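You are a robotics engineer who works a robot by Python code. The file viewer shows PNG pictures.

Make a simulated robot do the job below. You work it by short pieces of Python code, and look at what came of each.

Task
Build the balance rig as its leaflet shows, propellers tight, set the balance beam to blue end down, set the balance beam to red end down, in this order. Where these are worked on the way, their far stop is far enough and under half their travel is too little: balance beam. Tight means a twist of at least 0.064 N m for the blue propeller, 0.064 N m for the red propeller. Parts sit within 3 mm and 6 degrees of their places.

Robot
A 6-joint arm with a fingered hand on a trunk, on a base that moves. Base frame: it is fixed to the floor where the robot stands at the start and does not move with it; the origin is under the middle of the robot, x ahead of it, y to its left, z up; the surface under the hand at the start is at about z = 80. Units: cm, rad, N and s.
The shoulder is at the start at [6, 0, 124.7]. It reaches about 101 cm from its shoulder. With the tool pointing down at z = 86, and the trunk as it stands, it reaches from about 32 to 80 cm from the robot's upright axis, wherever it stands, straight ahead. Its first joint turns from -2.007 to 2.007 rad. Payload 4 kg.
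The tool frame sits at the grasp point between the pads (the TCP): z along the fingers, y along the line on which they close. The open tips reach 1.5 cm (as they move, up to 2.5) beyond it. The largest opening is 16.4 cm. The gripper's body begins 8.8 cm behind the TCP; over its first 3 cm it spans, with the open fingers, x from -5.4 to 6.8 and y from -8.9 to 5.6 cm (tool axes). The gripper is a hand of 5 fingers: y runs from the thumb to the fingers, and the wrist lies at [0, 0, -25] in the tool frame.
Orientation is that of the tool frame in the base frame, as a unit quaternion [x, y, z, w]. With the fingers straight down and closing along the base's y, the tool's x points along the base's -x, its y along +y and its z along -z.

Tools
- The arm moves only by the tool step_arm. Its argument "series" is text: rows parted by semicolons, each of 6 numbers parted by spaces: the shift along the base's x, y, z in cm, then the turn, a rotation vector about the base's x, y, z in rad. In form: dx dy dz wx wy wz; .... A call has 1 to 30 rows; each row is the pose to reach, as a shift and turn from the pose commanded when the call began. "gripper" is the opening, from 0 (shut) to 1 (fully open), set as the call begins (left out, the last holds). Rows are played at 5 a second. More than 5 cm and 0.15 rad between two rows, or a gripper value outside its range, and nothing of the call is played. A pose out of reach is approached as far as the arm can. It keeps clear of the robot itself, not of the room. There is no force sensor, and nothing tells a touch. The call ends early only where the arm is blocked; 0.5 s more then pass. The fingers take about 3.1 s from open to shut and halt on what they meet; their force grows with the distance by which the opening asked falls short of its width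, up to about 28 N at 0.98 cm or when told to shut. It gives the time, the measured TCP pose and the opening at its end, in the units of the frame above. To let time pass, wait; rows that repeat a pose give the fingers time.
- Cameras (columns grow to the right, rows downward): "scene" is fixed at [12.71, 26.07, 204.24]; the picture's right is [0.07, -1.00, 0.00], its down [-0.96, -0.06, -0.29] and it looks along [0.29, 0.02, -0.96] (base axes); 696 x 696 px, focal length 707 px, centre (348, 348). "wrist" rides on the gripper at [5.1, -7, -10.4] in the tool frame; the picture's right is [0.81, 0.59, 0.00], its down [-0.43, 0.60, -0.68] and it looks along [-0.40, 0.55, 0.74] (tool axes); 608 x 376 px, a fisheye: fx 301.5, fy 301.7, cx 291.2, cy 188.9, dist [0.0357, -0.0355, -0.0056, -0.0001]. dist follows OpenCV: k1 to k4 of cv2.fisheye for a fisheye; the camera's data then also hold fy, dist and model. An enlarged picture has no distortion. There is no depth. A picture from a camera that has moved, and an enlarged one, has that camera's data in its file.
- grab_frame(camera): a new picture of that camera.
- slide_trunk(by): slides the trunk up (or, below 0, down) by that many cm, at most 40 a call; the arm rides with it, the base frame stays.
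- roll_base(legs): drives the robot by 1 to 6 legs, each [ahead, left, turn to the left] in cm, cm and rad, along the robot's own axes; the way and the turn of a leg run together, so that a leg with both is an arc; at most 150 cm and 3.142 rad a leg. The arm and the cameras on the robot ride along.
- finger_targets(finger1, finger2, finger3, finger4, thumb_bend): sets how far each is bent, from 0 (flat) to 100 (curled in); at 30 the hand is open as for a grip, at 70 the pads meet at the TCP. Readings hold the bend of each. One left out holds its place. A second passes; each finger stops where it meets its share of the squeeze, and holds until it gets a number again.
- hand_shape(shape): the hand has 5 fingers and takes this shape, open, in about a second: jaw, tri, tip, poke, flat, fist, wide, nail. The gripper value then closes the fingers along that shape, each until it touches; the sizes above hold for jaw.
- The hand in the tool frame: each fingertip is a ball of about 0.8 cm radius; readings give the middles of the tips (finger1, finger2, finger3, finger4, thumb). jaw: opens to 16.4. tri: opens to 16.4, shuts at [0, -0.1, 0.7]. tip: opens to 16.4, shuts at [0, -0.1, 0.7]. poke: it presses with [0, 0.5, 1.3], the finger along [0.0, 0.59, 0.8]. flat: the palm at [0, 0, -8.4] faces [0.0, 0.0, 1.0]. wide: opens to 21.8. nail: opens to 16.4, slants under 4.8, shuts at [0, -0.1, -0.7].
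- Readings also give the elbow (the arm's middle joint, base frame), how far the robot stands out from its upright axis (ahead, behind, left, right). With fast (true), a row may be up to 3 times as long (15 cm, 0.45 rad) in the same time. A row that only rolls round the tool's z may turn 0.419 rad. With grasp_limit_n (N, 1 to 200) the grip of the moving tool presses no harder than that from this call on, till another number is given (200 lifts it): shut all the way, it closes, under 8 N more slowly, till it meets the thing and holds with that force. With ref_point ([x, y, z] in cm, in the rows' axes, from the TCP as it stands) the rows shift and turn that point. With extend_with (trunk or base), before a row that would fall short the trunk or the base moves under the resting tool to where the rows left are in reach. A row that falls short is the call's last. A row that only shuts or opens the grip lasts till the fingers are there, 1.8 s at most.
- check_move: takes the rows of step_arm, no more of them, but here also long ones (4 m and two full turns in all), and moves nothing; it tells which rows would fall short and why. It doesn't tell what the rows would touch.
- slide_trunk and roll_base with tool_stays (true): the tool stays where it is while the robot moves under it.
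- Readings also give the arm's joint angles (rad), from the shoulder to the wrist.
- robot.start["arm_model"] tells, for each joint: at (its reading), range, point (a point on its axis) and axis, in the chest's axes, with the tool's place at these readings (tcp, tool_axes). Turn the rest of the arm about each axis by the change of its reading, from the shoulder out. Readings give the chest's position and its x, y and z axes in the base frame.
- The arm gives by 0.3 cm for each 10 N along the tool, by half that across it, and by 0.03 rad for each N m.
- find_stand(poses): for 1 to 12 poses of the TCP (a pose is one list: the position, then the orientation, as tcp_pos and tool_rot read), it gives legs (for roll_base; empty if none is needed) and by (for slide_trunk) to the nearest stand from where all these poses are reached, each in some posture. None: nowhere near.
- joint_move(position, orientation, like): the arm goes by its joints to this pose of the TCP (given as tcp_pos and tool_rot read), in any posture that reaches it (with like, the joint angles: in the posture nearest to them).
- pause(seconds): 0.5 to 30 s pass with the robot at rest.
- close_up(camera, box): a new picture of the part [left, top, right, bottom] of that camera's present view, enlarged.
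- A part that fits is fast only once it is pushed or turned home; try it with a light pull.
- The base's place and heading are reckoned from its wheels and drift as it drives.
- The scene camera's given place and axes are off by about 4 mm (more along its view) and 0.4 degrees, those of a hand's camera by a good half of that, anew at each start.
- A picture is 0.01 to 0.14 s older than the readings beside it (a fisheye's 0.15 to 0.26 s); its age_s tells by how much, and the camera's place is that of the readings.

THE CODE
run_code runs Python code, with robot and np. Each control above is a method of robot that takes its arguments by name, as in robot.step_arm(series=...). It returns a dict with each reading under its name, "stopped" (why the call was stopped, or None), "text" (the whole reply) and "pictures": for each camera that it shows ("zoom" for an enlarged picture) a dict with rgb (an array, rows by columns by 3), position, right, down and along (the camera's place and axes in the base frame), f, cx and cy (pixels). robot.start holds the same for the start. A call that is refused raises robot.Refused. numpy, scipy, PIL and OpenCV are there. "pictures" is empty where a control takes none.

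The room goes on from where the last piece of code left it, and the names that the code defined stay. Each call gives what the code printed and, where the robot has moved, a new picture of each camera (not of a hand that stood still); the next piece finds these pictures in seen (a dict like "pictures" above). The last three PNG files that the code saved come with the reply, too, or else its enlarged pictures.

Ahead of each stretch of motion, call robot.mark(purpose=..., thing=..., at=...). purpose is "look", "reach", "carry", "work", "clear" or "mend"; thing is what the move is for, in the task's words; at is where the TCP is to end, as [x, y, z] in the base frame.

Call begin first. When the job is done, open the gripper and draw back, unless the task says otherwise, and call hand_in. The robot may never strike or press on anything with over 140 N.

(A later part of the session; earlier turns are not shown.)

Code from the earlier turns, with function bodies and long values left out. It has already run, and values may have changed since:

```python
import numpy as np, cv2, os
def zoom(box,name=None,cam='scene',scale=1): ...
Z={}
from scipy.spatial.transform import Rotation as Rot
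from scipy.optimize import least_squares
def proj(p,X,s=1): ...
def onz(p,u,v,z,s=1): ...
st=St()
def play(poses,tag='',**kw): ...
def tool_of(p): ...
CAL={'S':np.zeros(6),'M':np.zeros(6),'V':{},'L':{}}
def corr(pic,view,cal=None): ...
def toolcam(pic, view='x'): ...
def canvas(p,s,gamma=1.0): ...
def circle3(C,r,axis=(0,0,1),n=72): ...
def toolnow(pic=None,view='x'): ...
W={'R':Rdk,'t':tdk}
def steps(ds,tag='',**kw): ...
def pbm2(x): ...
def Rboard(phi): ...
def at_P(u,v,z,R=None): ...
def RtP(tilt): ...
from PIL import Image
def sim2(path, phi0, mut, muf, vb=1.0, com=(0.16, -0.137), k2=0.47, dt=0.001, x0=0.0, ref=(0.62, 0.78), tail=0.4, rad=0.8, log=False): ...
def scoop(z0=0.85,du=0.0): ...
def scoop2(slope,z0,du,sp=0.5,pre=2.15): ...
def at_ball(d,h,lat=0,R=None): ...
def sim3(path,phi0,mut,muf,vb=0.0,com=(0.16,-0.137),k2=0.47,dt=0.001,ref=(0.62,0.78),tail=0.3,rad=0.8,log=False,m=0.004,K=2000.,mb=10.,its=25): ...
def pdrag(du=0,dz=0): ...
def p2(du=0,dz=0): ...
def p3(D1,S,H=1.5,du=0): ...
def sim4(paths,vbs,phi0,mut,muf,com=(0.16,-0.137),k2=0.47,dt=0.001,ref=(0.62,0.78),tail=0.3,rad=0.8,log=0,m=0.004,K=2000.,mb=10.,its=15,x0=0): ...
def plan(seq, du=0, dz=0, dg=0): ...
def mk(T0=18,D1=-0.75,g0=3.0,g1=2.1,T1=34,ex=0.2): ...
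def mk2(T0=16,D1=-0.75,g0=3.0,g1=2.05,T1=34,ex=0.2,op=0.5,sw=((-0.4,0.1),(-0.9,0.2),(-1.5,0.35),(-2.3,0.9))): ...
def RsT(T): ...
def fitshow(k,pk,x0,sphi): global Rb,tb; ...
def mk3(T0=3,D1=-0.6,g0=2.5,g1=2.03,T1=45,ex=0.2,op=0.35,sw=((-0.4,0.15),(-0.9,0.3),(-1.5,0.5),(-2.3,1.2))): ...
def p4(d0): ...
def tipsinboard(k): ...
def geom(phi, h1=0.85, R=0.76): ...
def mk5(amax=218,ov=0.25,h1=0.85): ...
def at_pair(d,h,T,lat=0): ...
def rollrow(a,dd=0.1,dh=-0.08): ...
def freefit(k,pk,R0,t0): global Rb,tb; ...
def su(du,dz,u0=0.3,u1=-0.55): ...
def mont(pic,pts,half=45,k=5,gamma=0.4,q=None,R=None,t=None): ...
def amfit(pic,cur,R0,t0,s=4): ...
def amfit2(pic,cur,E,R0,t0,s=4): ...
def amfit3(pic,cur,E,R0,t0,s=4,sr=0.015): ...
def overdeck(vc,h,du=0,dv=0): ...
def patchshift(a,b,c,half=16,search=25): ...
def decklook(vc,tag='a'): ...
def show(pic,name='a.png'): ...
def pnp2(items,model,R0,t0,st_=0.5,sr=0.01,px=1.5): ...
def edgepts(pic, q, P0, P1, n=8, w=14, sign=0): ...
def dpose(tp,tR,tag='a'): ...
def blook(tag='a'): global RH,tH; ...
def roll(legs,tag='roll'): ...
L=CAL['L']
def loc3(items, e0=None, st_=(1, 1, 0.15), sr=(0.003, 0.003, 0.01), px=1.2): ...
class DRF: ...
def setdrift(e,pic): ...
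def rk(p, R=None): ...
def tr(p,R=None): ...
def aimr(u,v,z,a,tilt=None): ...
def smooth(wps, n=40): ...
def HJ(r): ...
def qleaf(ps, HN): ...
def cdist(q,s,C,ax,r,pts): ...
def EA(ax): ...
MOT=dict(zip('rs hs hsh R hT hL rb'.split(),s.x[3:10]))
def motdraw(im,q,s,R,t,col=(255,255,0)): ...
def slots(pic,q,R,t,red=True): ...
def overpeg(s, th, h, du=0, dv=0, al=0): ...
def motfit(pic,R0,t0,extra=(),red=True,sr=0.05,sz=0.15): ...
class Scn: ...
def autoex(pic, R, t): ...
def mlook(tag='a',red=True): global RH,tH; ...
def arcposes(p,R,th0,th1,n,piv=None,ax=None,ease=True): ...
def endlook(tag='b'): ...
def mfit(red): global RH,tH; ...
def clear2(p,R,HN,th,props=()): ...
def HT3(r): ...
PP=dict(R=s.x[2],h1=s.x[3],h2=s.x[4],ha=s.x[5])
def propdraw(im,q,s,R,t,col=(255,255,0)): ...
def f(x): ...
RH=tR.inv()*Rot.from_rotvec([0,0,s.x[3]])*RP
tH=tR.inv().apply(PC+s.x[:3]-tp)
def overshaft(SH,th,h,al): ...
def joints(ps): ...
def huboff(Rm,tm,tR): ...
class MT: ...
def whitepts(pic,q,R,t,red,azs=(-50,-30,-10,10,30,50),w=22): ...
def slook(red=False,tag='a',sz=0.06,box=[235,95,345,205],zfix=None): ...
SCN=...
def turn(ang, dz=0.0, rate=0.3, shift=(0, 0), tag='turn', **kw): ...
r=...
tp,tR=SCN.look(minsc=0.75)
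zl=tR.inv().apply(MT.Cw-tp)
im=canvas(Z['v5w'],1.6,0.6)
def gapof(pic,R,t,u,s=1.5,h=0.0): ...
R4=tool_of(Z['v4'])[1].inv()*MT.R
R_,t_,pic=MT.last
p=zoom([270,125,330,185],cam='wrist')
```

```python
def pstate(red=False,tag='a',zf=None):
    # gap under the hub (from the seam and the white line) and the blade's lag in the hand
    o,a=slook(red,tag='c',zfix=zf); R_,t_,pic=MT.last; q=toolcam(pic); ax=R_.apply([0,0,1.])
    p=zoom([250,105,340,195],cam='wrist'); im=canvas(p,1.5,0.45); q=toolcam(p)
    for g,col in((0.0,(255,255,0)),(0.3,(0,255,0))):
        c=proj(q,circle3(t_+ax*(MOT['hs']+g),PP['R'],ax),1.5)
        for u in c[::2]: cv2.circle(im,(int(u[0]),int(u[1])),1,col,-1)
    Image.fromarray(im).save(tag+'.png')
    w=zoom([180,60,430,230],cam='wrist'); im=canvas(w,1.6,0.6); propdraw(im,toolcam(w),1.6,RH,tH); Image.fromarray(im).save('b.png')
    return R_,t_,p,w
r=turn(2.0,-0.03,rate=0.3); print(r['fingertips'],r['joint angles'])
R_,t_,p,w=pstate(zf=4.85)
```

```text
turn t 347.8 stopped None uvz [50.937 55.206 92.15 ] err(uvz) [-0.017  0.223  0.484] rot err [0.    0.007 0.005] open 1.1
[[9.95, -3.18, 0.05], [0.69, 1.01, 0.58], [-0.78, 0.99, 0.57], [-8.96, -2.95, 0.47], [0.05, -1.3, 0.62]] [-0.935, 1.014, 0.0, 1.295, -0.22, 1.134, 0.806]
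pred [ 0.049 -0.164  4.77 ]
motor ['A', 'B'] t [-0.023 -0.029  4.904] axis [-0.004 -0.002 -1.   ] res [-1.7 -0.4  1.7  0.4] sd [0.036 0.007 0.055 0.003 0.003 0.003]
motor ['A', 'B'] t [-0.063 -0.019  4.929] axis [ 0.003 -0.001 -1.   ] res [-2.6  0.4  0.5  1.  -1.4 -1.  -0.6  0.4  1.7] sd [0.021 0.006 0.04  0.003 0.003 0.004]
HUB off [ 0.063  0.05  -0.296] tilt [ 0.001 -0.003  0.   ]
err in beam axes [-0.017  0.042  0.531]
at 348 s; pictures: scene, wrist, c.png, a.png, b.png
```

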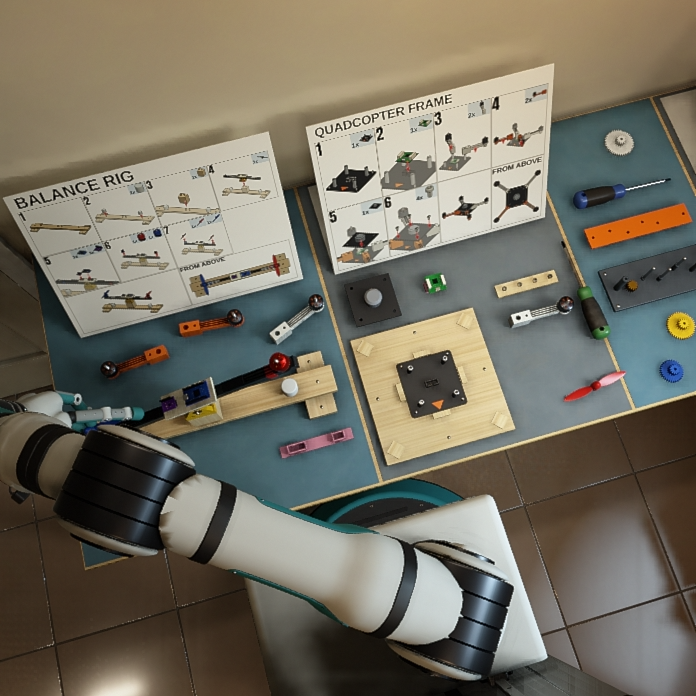

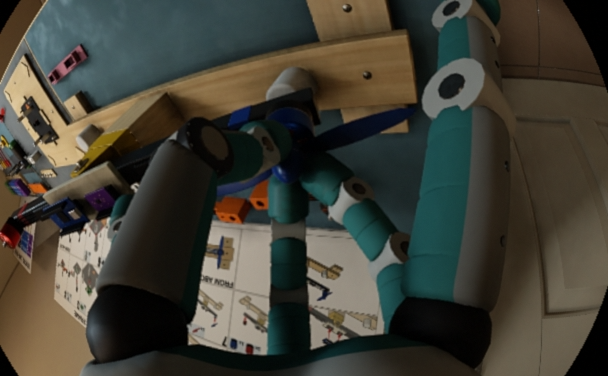

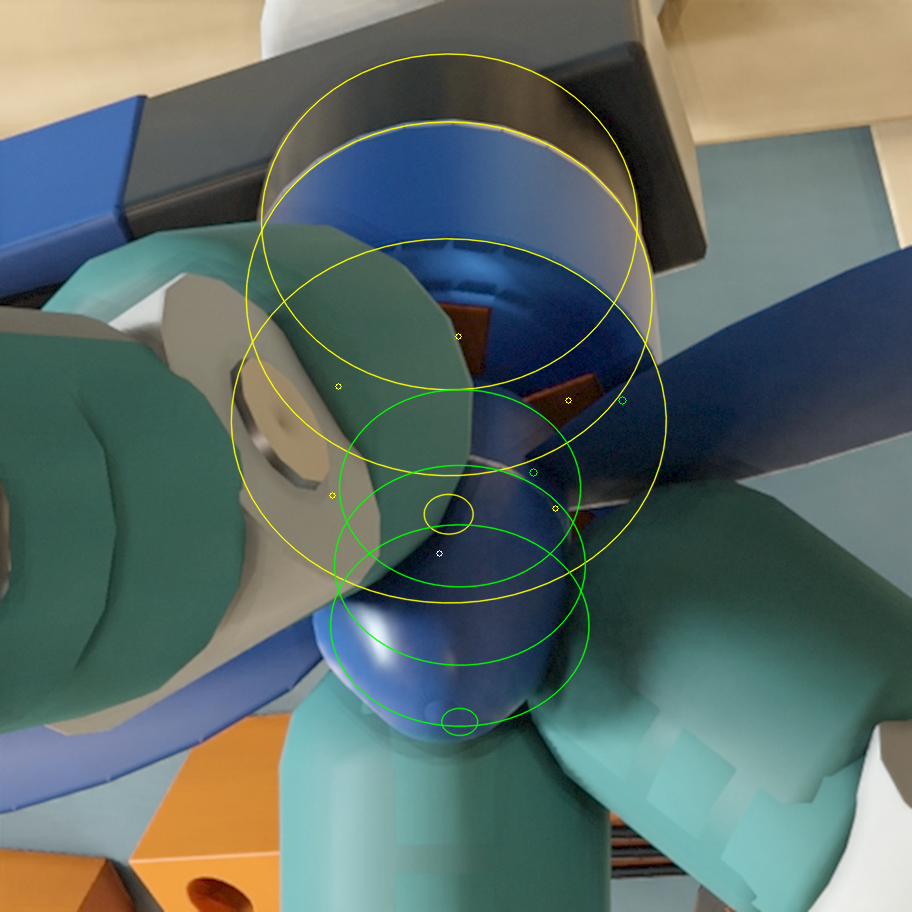

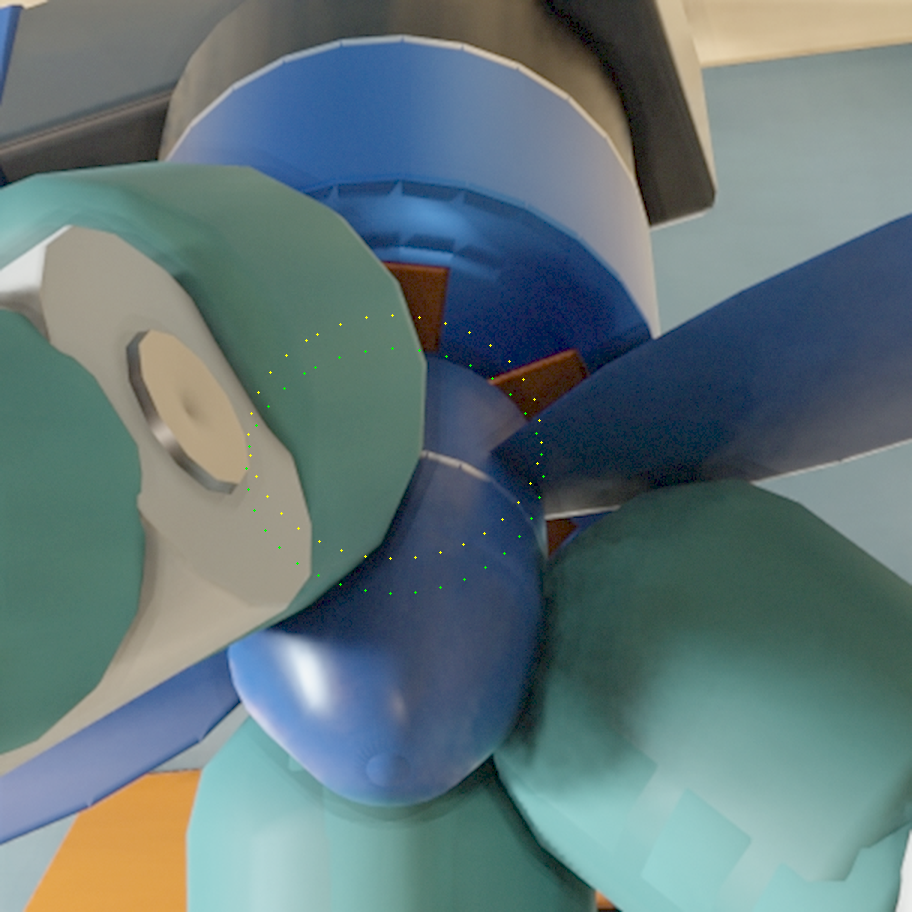

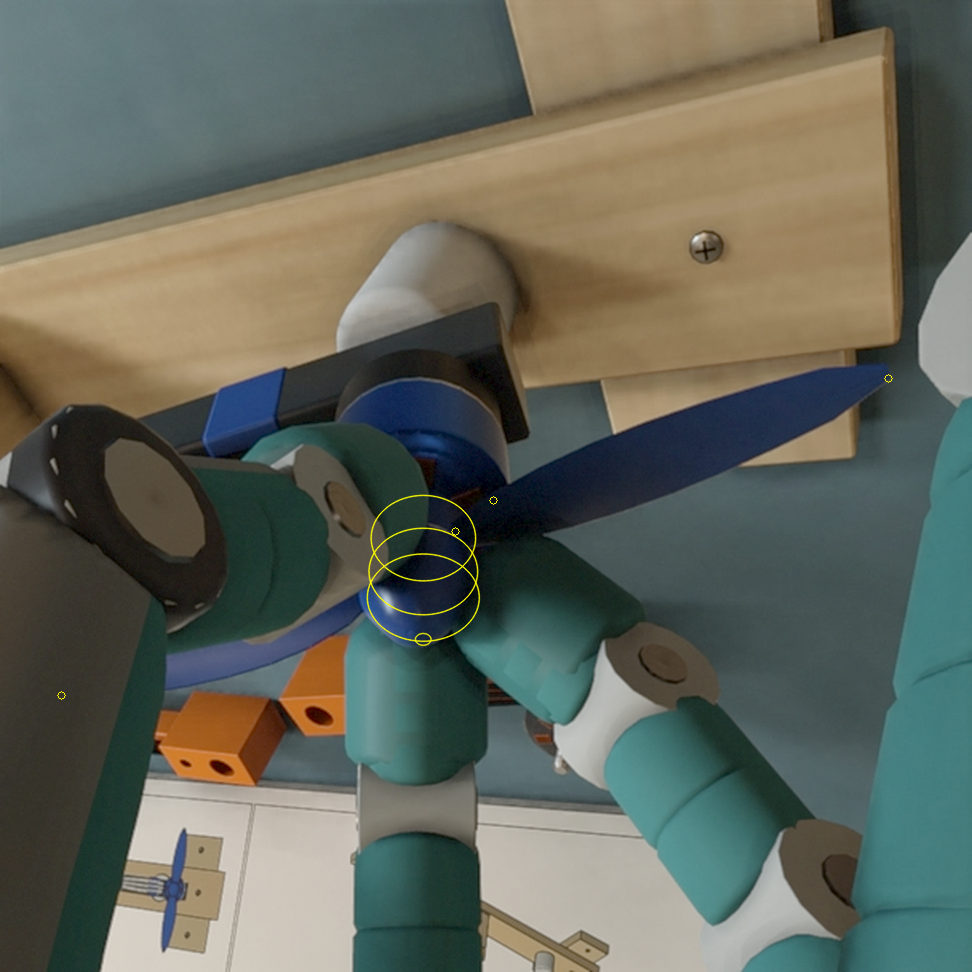

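```python
ims=[]
for k,(x,y) in (('s2z',(272,443)),('r3z',(296,430)),('s3z',(303,452)),('r5z',(309,437))):
    a=Z[k]['rgb'][y-60:y+60,x-45:x+45]; ims.append(np.array(Image.fromarray(a).resize((450,600),Image.BICUBIC)))
Image.fromarray(np.hstack(ims)).save('a.png')
a=Z['r9']['rgb'][420:490,180:250]; b=Z['r9']['rgb'][465:535,345:415]
Image.fromarray(np.hstack([np.array(Image.fromarray(x).resize((700,700),Image.BICUBIC)) for x in (a,b)])).save('b.png')
```

```text
at 348 s; pictures: a.png, b.png
```

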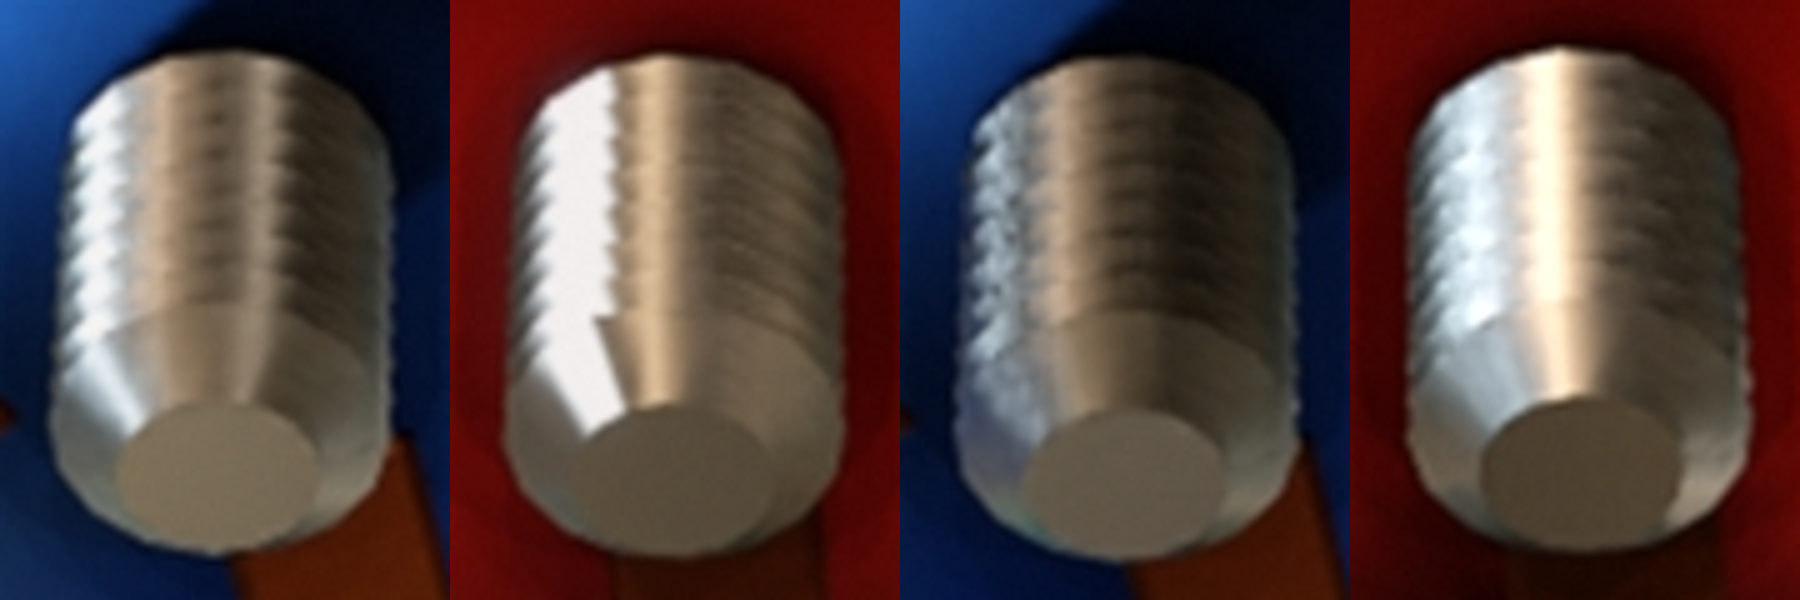

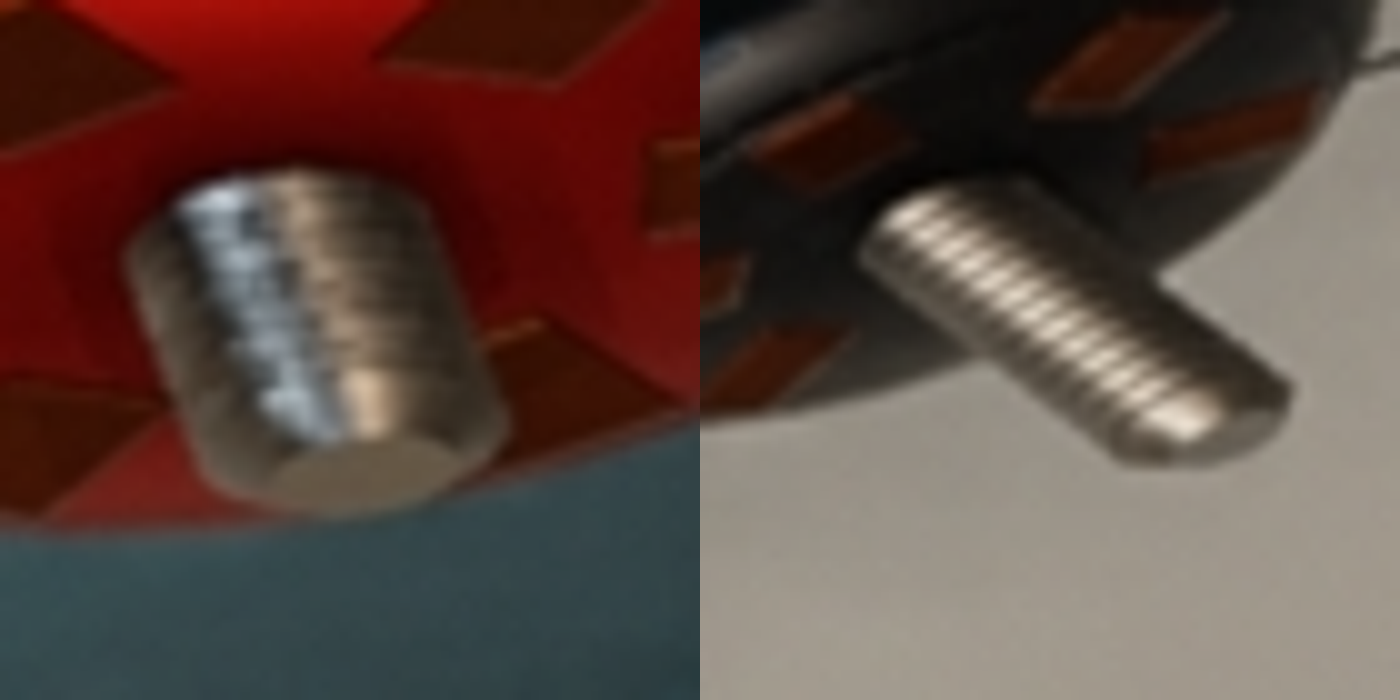

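```python
r=turn(2.03,-0.04,rate=0.33); print(r['fingertips'],r['joint angles'])
R_,t_,p,w=pstate(zf=4.85)
```

```text
turn t 349.9 stopped None uvz [50.787 55.143 92.08 ] err(uvz) [-0.167  0.174  0.451] rot err [0.001 0.008 0.004] open 1.16
[[9.95, -3.18, 0.05], [0.69, 1.01, 0.58], [-0.78, 0.99, 0.57], [-8.96, -2.95, 0.47], [-0.03, -1.23, 0.6]] [-0.935, 1.011, 0.0, 1.299, -0.22, 1.133, 2.838]
pred [-0.029 -0.063  4.724]
motor ['C', 'D'] t [-0.096  0.01   4.877] axis [-0.     0.006 -1.   ] res [-1.7  1.1  1.8 -1.1] sd [0.02  0.032 0.055 0.003 0.003 0.003]
motor ['C', 'D'] t [-0.131 -0.     4.879] axis [ 0.007  0.009 -1.   ] res [-3.   1.4  0.1 -0.8 -1.1 -2.1 -0.6  0.4  2.3] sd [0.012 0.02  0.041 0.004 0.003 0.004]
HUB off [ 0.077 -0.041 -0.347] tilt [-0.005  0.011  0.   ]
err in beam axes [-0.167  0.007  0.483]
at 350 s; pictures: scene, wrist, c.png, a.png, b.png
```

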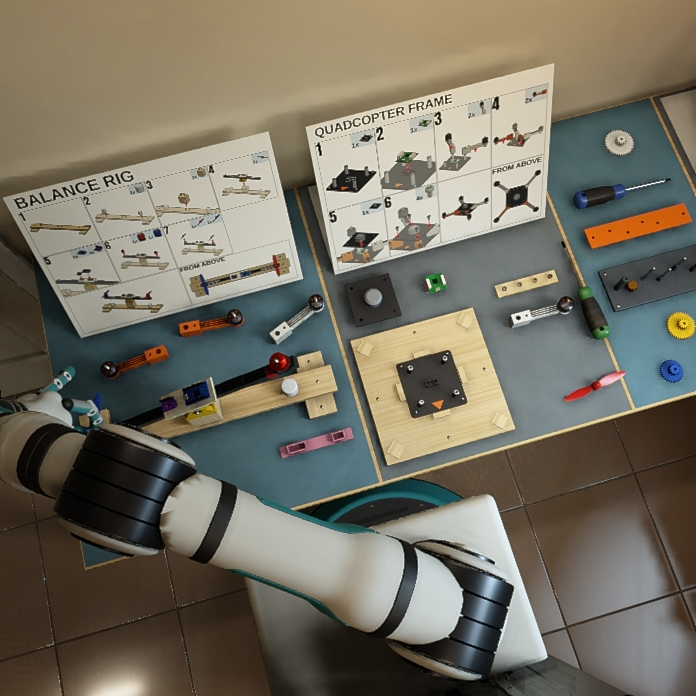

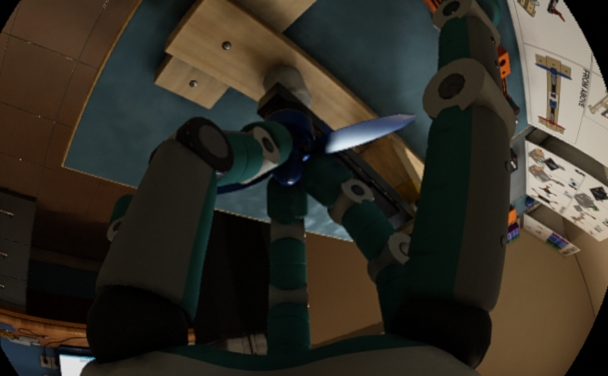

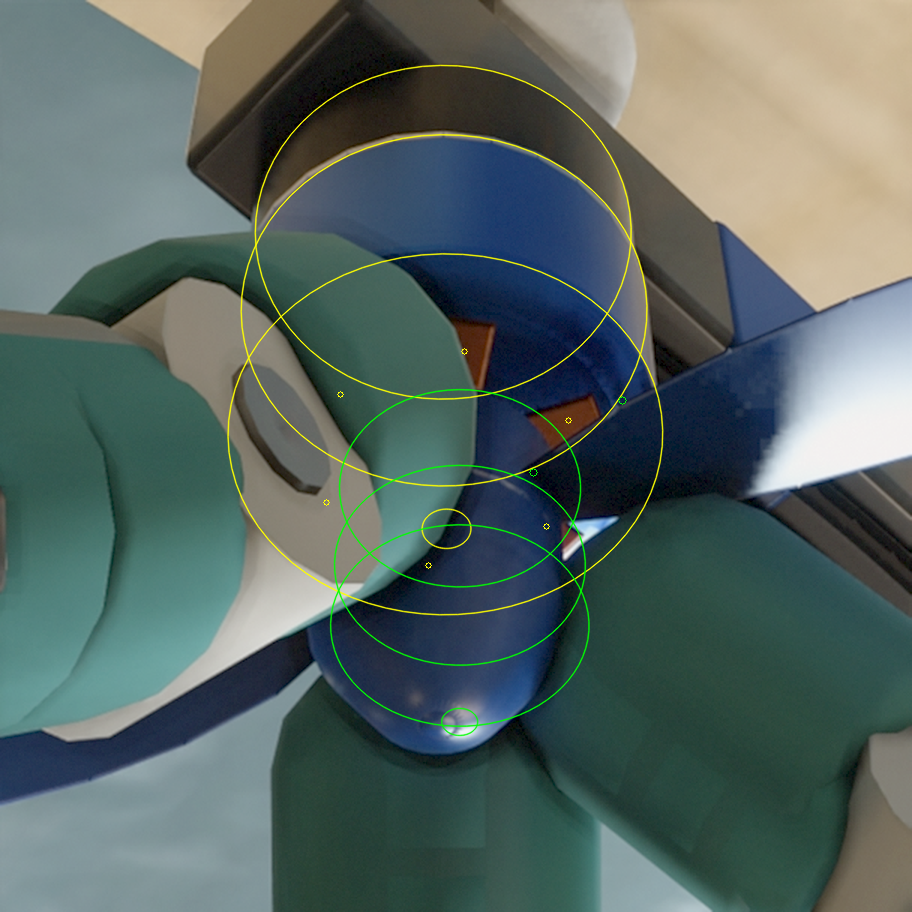

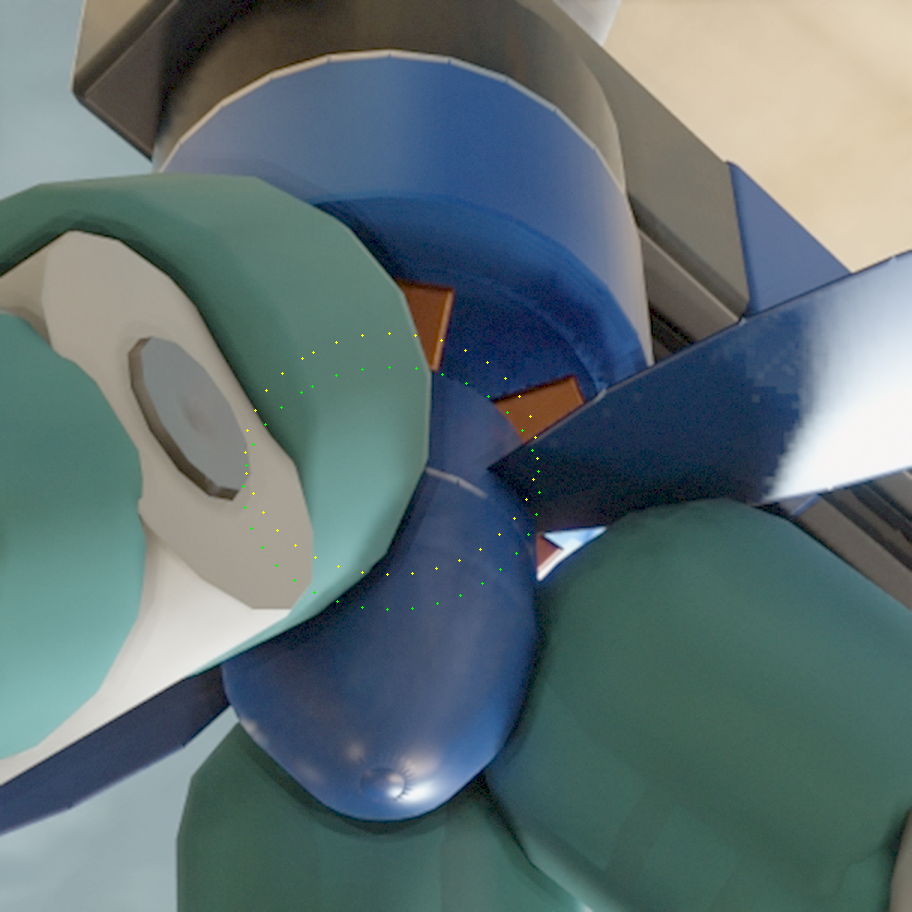

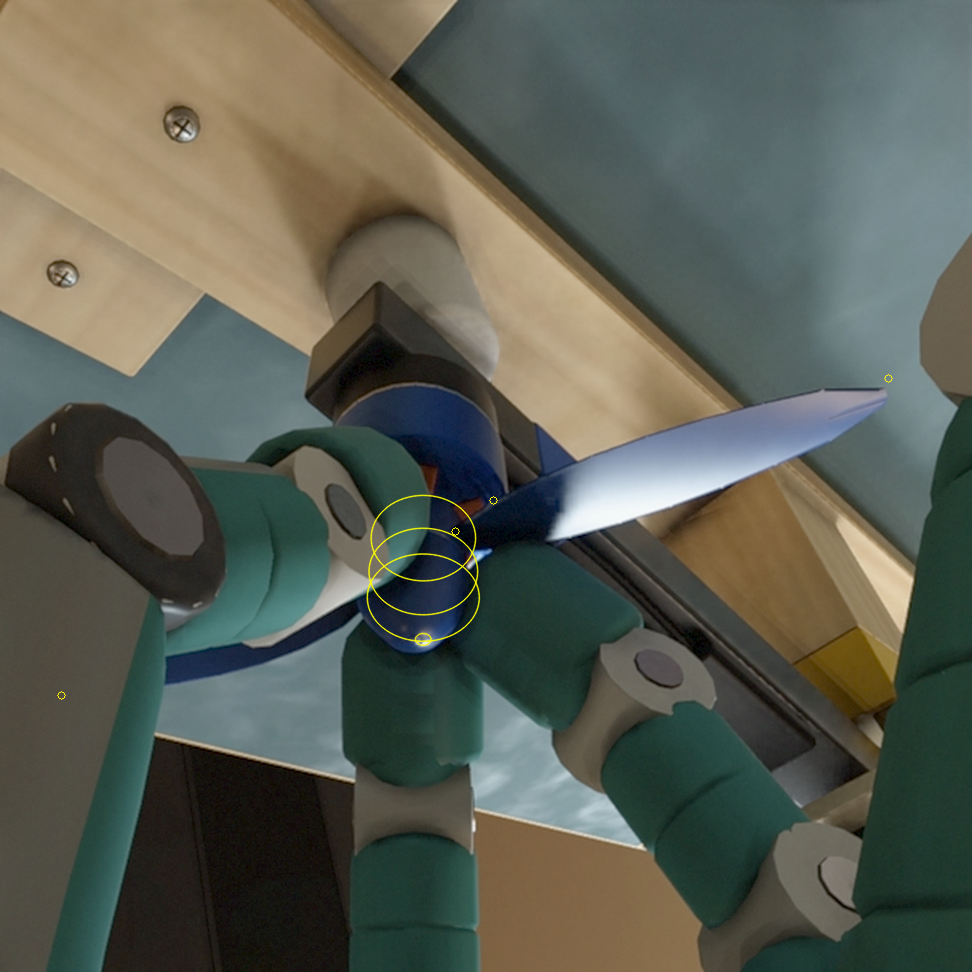

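```python
Z['v7']=p
steps([[0,0,-0.12],[0,0,-0.25]],'push')
Z['v8']=zoom([250,105,340,195],cam='wrist')
print([patchshift(Z['v7'],Z['v8'],c,14,25) for c in((260,42),(382,256),(330,312),(255,522),(487,112),(150,320))],W['R'].inv().apply(np.array(st.last['tcp_pos'])-st.p))
Image.fromarray(np.hstack([canvas(Z['v7'],1,0.45),canvas(Z['v8'],1,0.45)])).save('a.png')
zoom([310,175,480,275],'b.png',scale=1.5)
```

```text
push t 350.4 stopped None uvz [50.791 55.152 92.05 ] err(uvz) [-0.164  0.27   0.656] rot err [0.002 0.005 0.007] open 1.16
[(array([-3. , -0.2]), 0.99), (array([-0.8, -3.6]), 0.96), (array([0.6, 0.1]), 0.99), (array([1.2, 0.3]), 0.99), (array([ 5.7, -8. ]), 0.99), (array([1. , 0.7]), 0.99)] [-0.164  0.027  0.708]
at 350 s; pictures: scene, wrist, a.png, b.png
```

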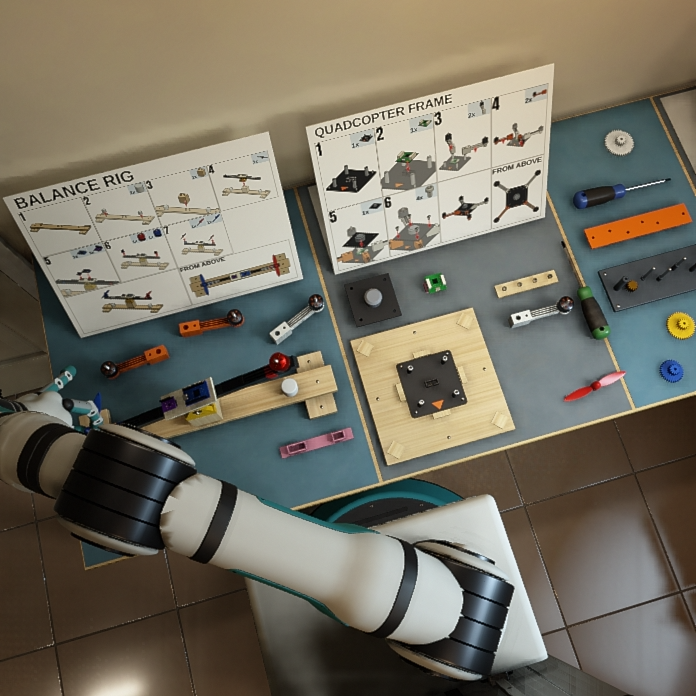

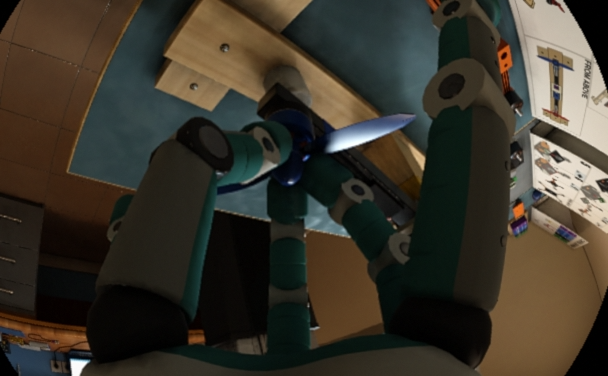

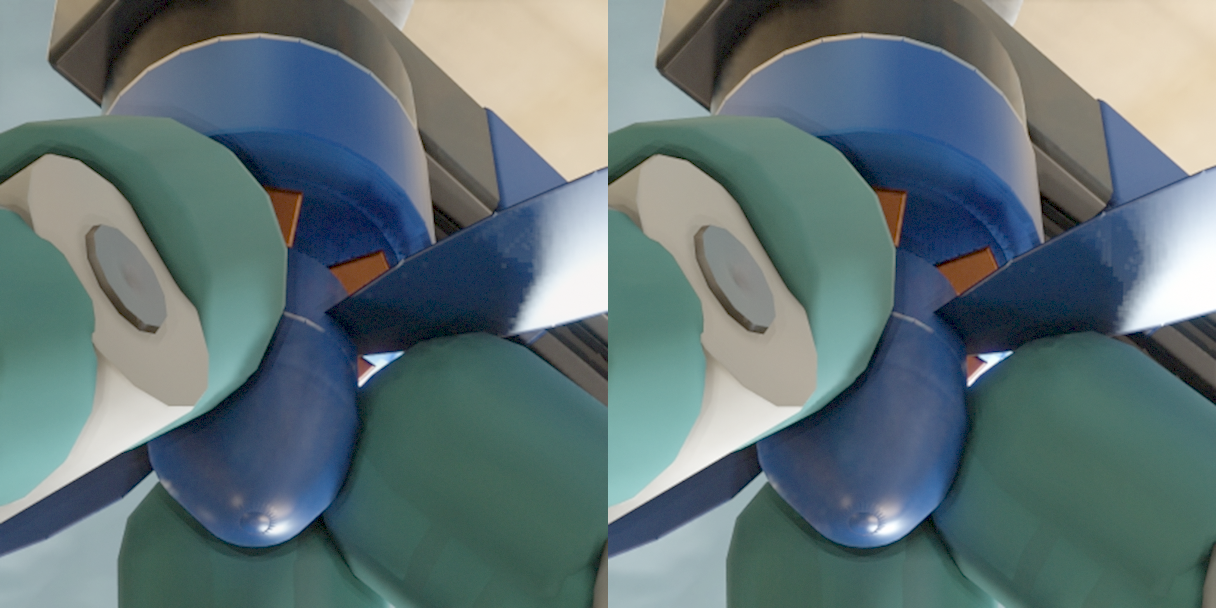

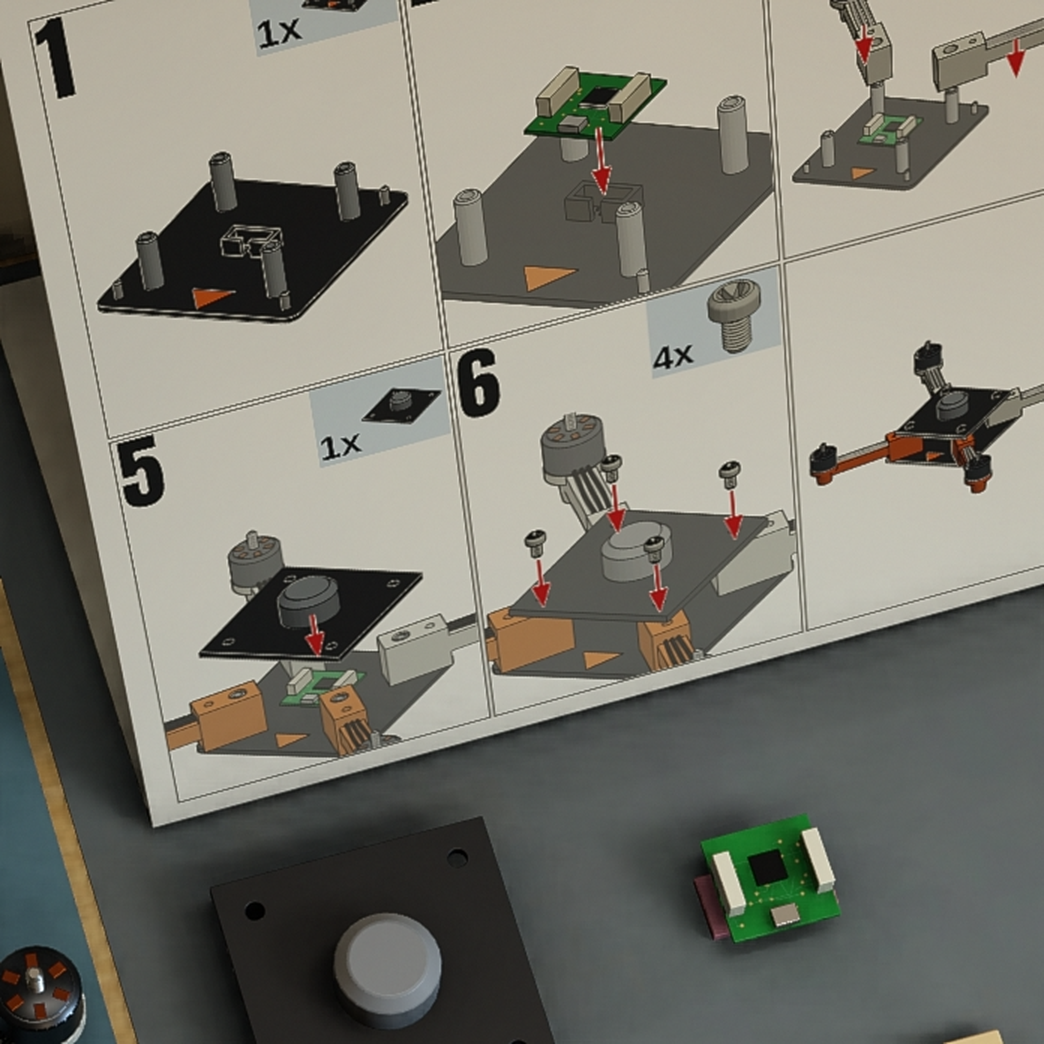

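```python
Z['v8w']=zoom([140,0,440,230],cam='wrist'); Image.fromarray(canvas(Z['v8w'],1.6,0.6)).save('a.png'); print(Z['v8w'].keys(),Z['v8w'].get('age_s'))
Image.fromarray(canvas(Z['v4w'],1.6,0.6)).save('b.png')
SCN.e=CAL['V']['v1'].copy(); tp,tR=SCN.look(minsc=0.8); print('by landmarks',tR.inv().apply(MT.Cw-tp))
o,a=slook(zfix=4.8,sz=0.3,tag='c')
```

```text
dict_keys(['position', 'right', 'down', 'along', 'f', 'cx', 'cy', 'age_s', 'rgb']) 0.154
0.81 0.96 0.99 0.95 loc [-0.174  0.534  0.063] [-0.071  0.003  0.034] res [  0.4   0.1  -0.2  -0.2 -23.6  -1.8   1.5  24.9] sd [0.098 0.104 0.077 0.014 0.01  0.009]
by landmarks [-0.279  0.163  4.993]
pred [-0.032 -0.04   4.692]
motor ['D'] t [-0.075 -0.053  4.792] axis [ 0.001  0.007 -1.   ] res [ 0. -0.] sd [0.085 0.147 0.247 0.003 0.003 0.003]
motor ['D'] t [-0.13  -0.004  4.883] axis [ 0.005  0.008 -1.   ] res [-1.4  0.6 -0.2 -1.4 -0.2 -0.3  1.3] sd [0.017 0.028 0.06  0.004 0.004 0.004]
HUB off [ 0.082 -0.049 -0.343] tilt [-0.003  0.01   0.   ]
err in beam axes [-0.164  0.027  0.708]
at 350 s; pictures: a.png, b.png, c.png
```

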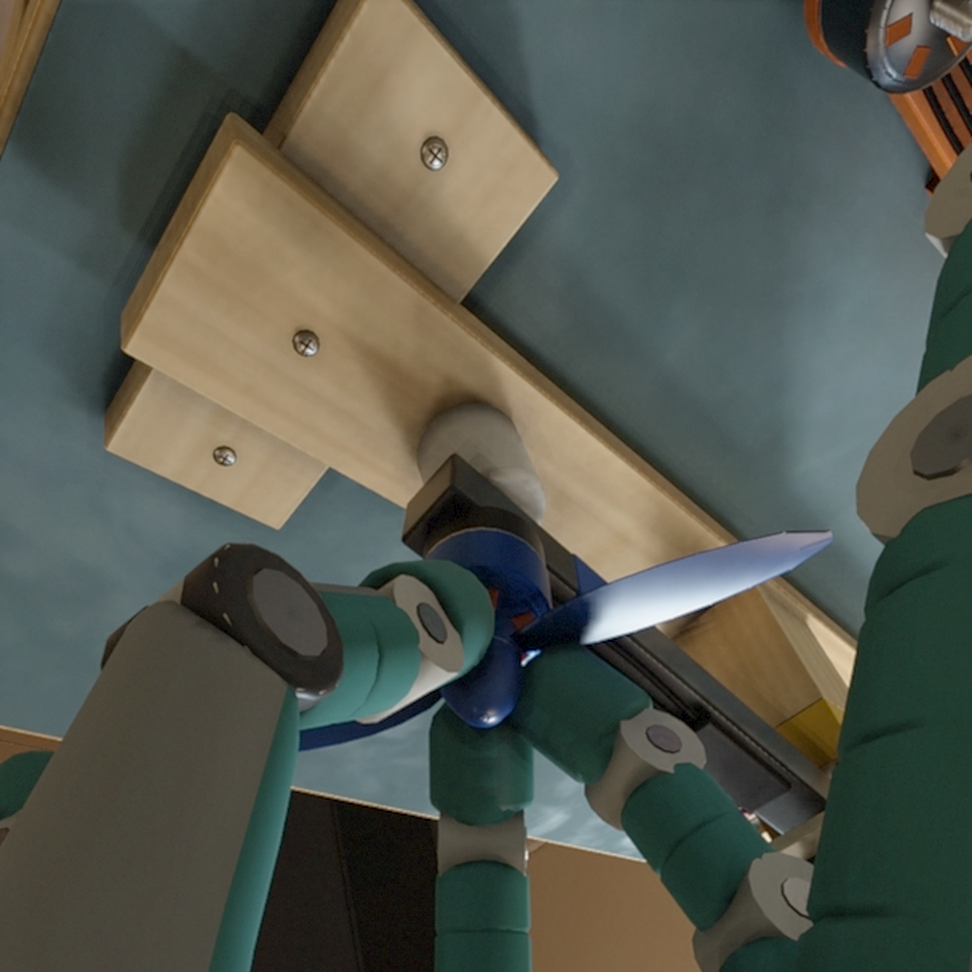

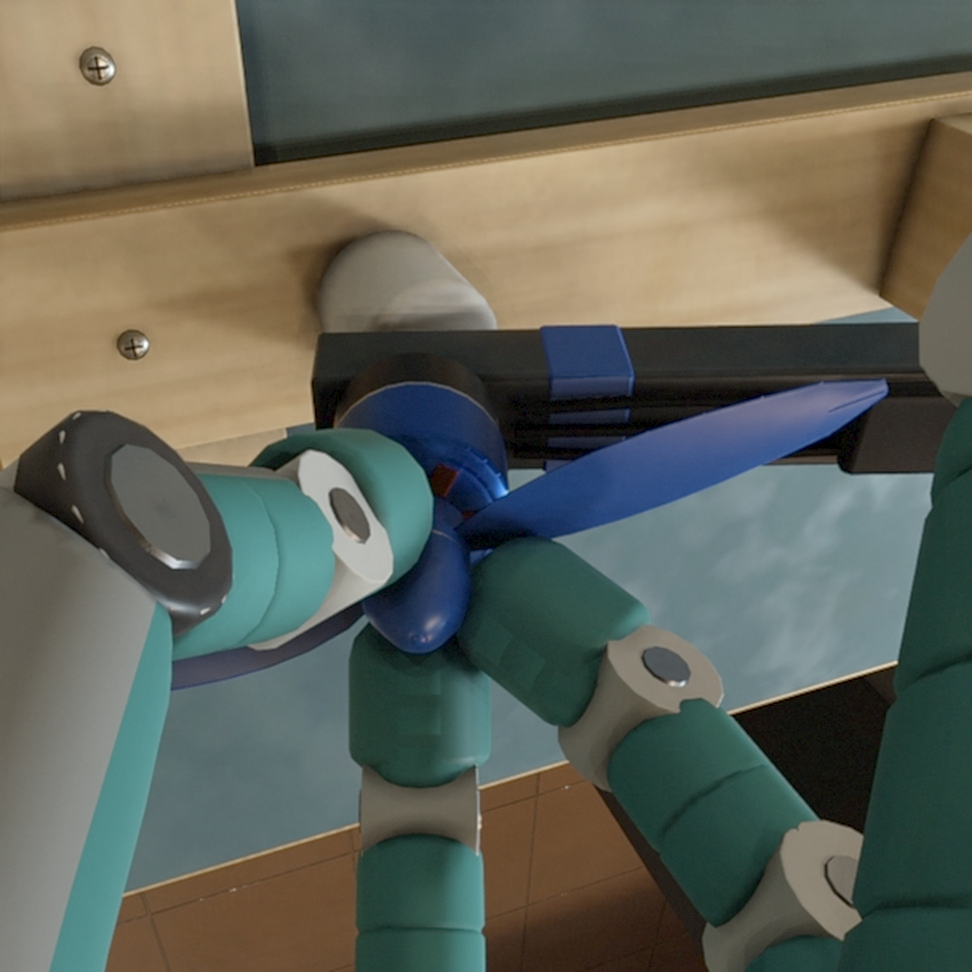

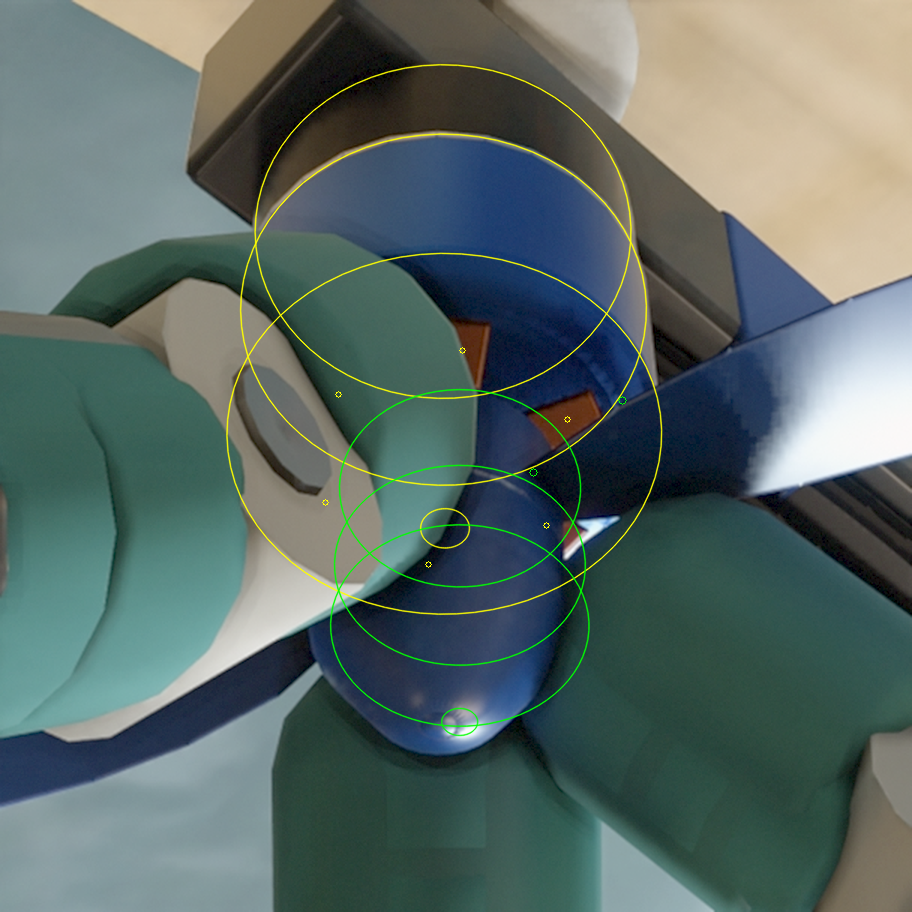

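```python
P_=[p for p,n in SCN.items[0][1]]; lsF_=onz(corr(Z['v1w'],'v1'),236/1.6,584/1.6,L['lsF'][2])
e=loc3([(Z['v8w'],1.6,[(P_[0],(434,154)),(P_[1],(305,344)),(lsF_,(224,457)),(P_[2],(237,141)),(P_[4],(558,177))])],sr=(0.005,0.005,0.01),st_=(1,1,0.3),px=0.8)
CAL['V']['v8']=e; tp,tR=toolnow(Z['v8w'],'v8'); print('motor in tool',tR.inv().apply(MT.Cw-tp))
B_=[p for p,n in SCN.items[1][1]]
e=loc3([(Z['v4w'],1.6,[(P_[0],(97,68)),(P_[1],(133,346)),(B_[0],(542,328)),(B_[1],(618,326))])],sr=(0.005,0.005,0.01),st_=(1,1,0.3),px=0.8)
CAL['V']['v4']=e; tp,tR=toolnow(Z['v4w'],'v4'); print('motor in tool',tR.inv().apply(MT.Cw-tp))
```

```text
loc [-0.434  0.017 -0.018] [-0.005 -0.001  0.002] res [ 0.5 -0.2  1.5  2.   0.9 -0.4 -3.3 -1.9 -1.5  1.1] sd [0.049 0.08  0.073 0.008 0.005 0.004]
motor in tool [-0.105 -0.016  4.713]
loc [-0.402  0.011  0.102] [ 0.001 -0.     0.   ] res [-0.  -0.2  0.   0.1  2.4  3.2 -2.4 -1.2] sd [0.049 0.053 0.07  0.005 0.005 0.004]
motor in tool [-0.144  0.032  5.019]
at 350 s; pictures: none, as the robot has not moved
```

```python
steps([[0,0,0.25],[0,0,0.42]],'ease')
st.grip=(st.p.copy(),st.R)
r=steps([[0,0,0],[0,0,0],[0,0,0.3],[0,0,0.7],[0,0,1.0],[0,0,1.0]],'let go',gripper=0.24); print(r['fingertips'])
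Z['w1']=zoom([245,100,345,200],cam='wrist'); Image.fromarray(canvas(Z['w1'],1.5,0.45)).save('a.png')
Z['w1w']=zoom([180,60,430,230],cam='wrist'); Image.fromarray(canvas(Z['w1w'],1.6,0.55)).save('b.png')
Z['w1s']=zoom([55,385,135,465],'c.png')
```

```text
ease t 351.1 stopped None uvz [50.779 55.178 92.1  ] err(uvz) [-0.176  0.15   0.312] rot err [-0.001  0.008  0.004] open 1.12
let go t 353.6 stopped None uvz [50.942 55.427 92.85 ] err(uvz) [-0.012  0.054  0.123] rot err [0.004 0.011 0.004] open 3.98
[[10.83, -3.54, -0.7], [1.6, 2.19, 0.58], [-1.58, 2.33, 0.74], [-11.29, -3.74, -1.1], [0.01, -2.65, 0.54]]
at 354 s; pictures: scene, wrist, a.png, b.png, c.png
```

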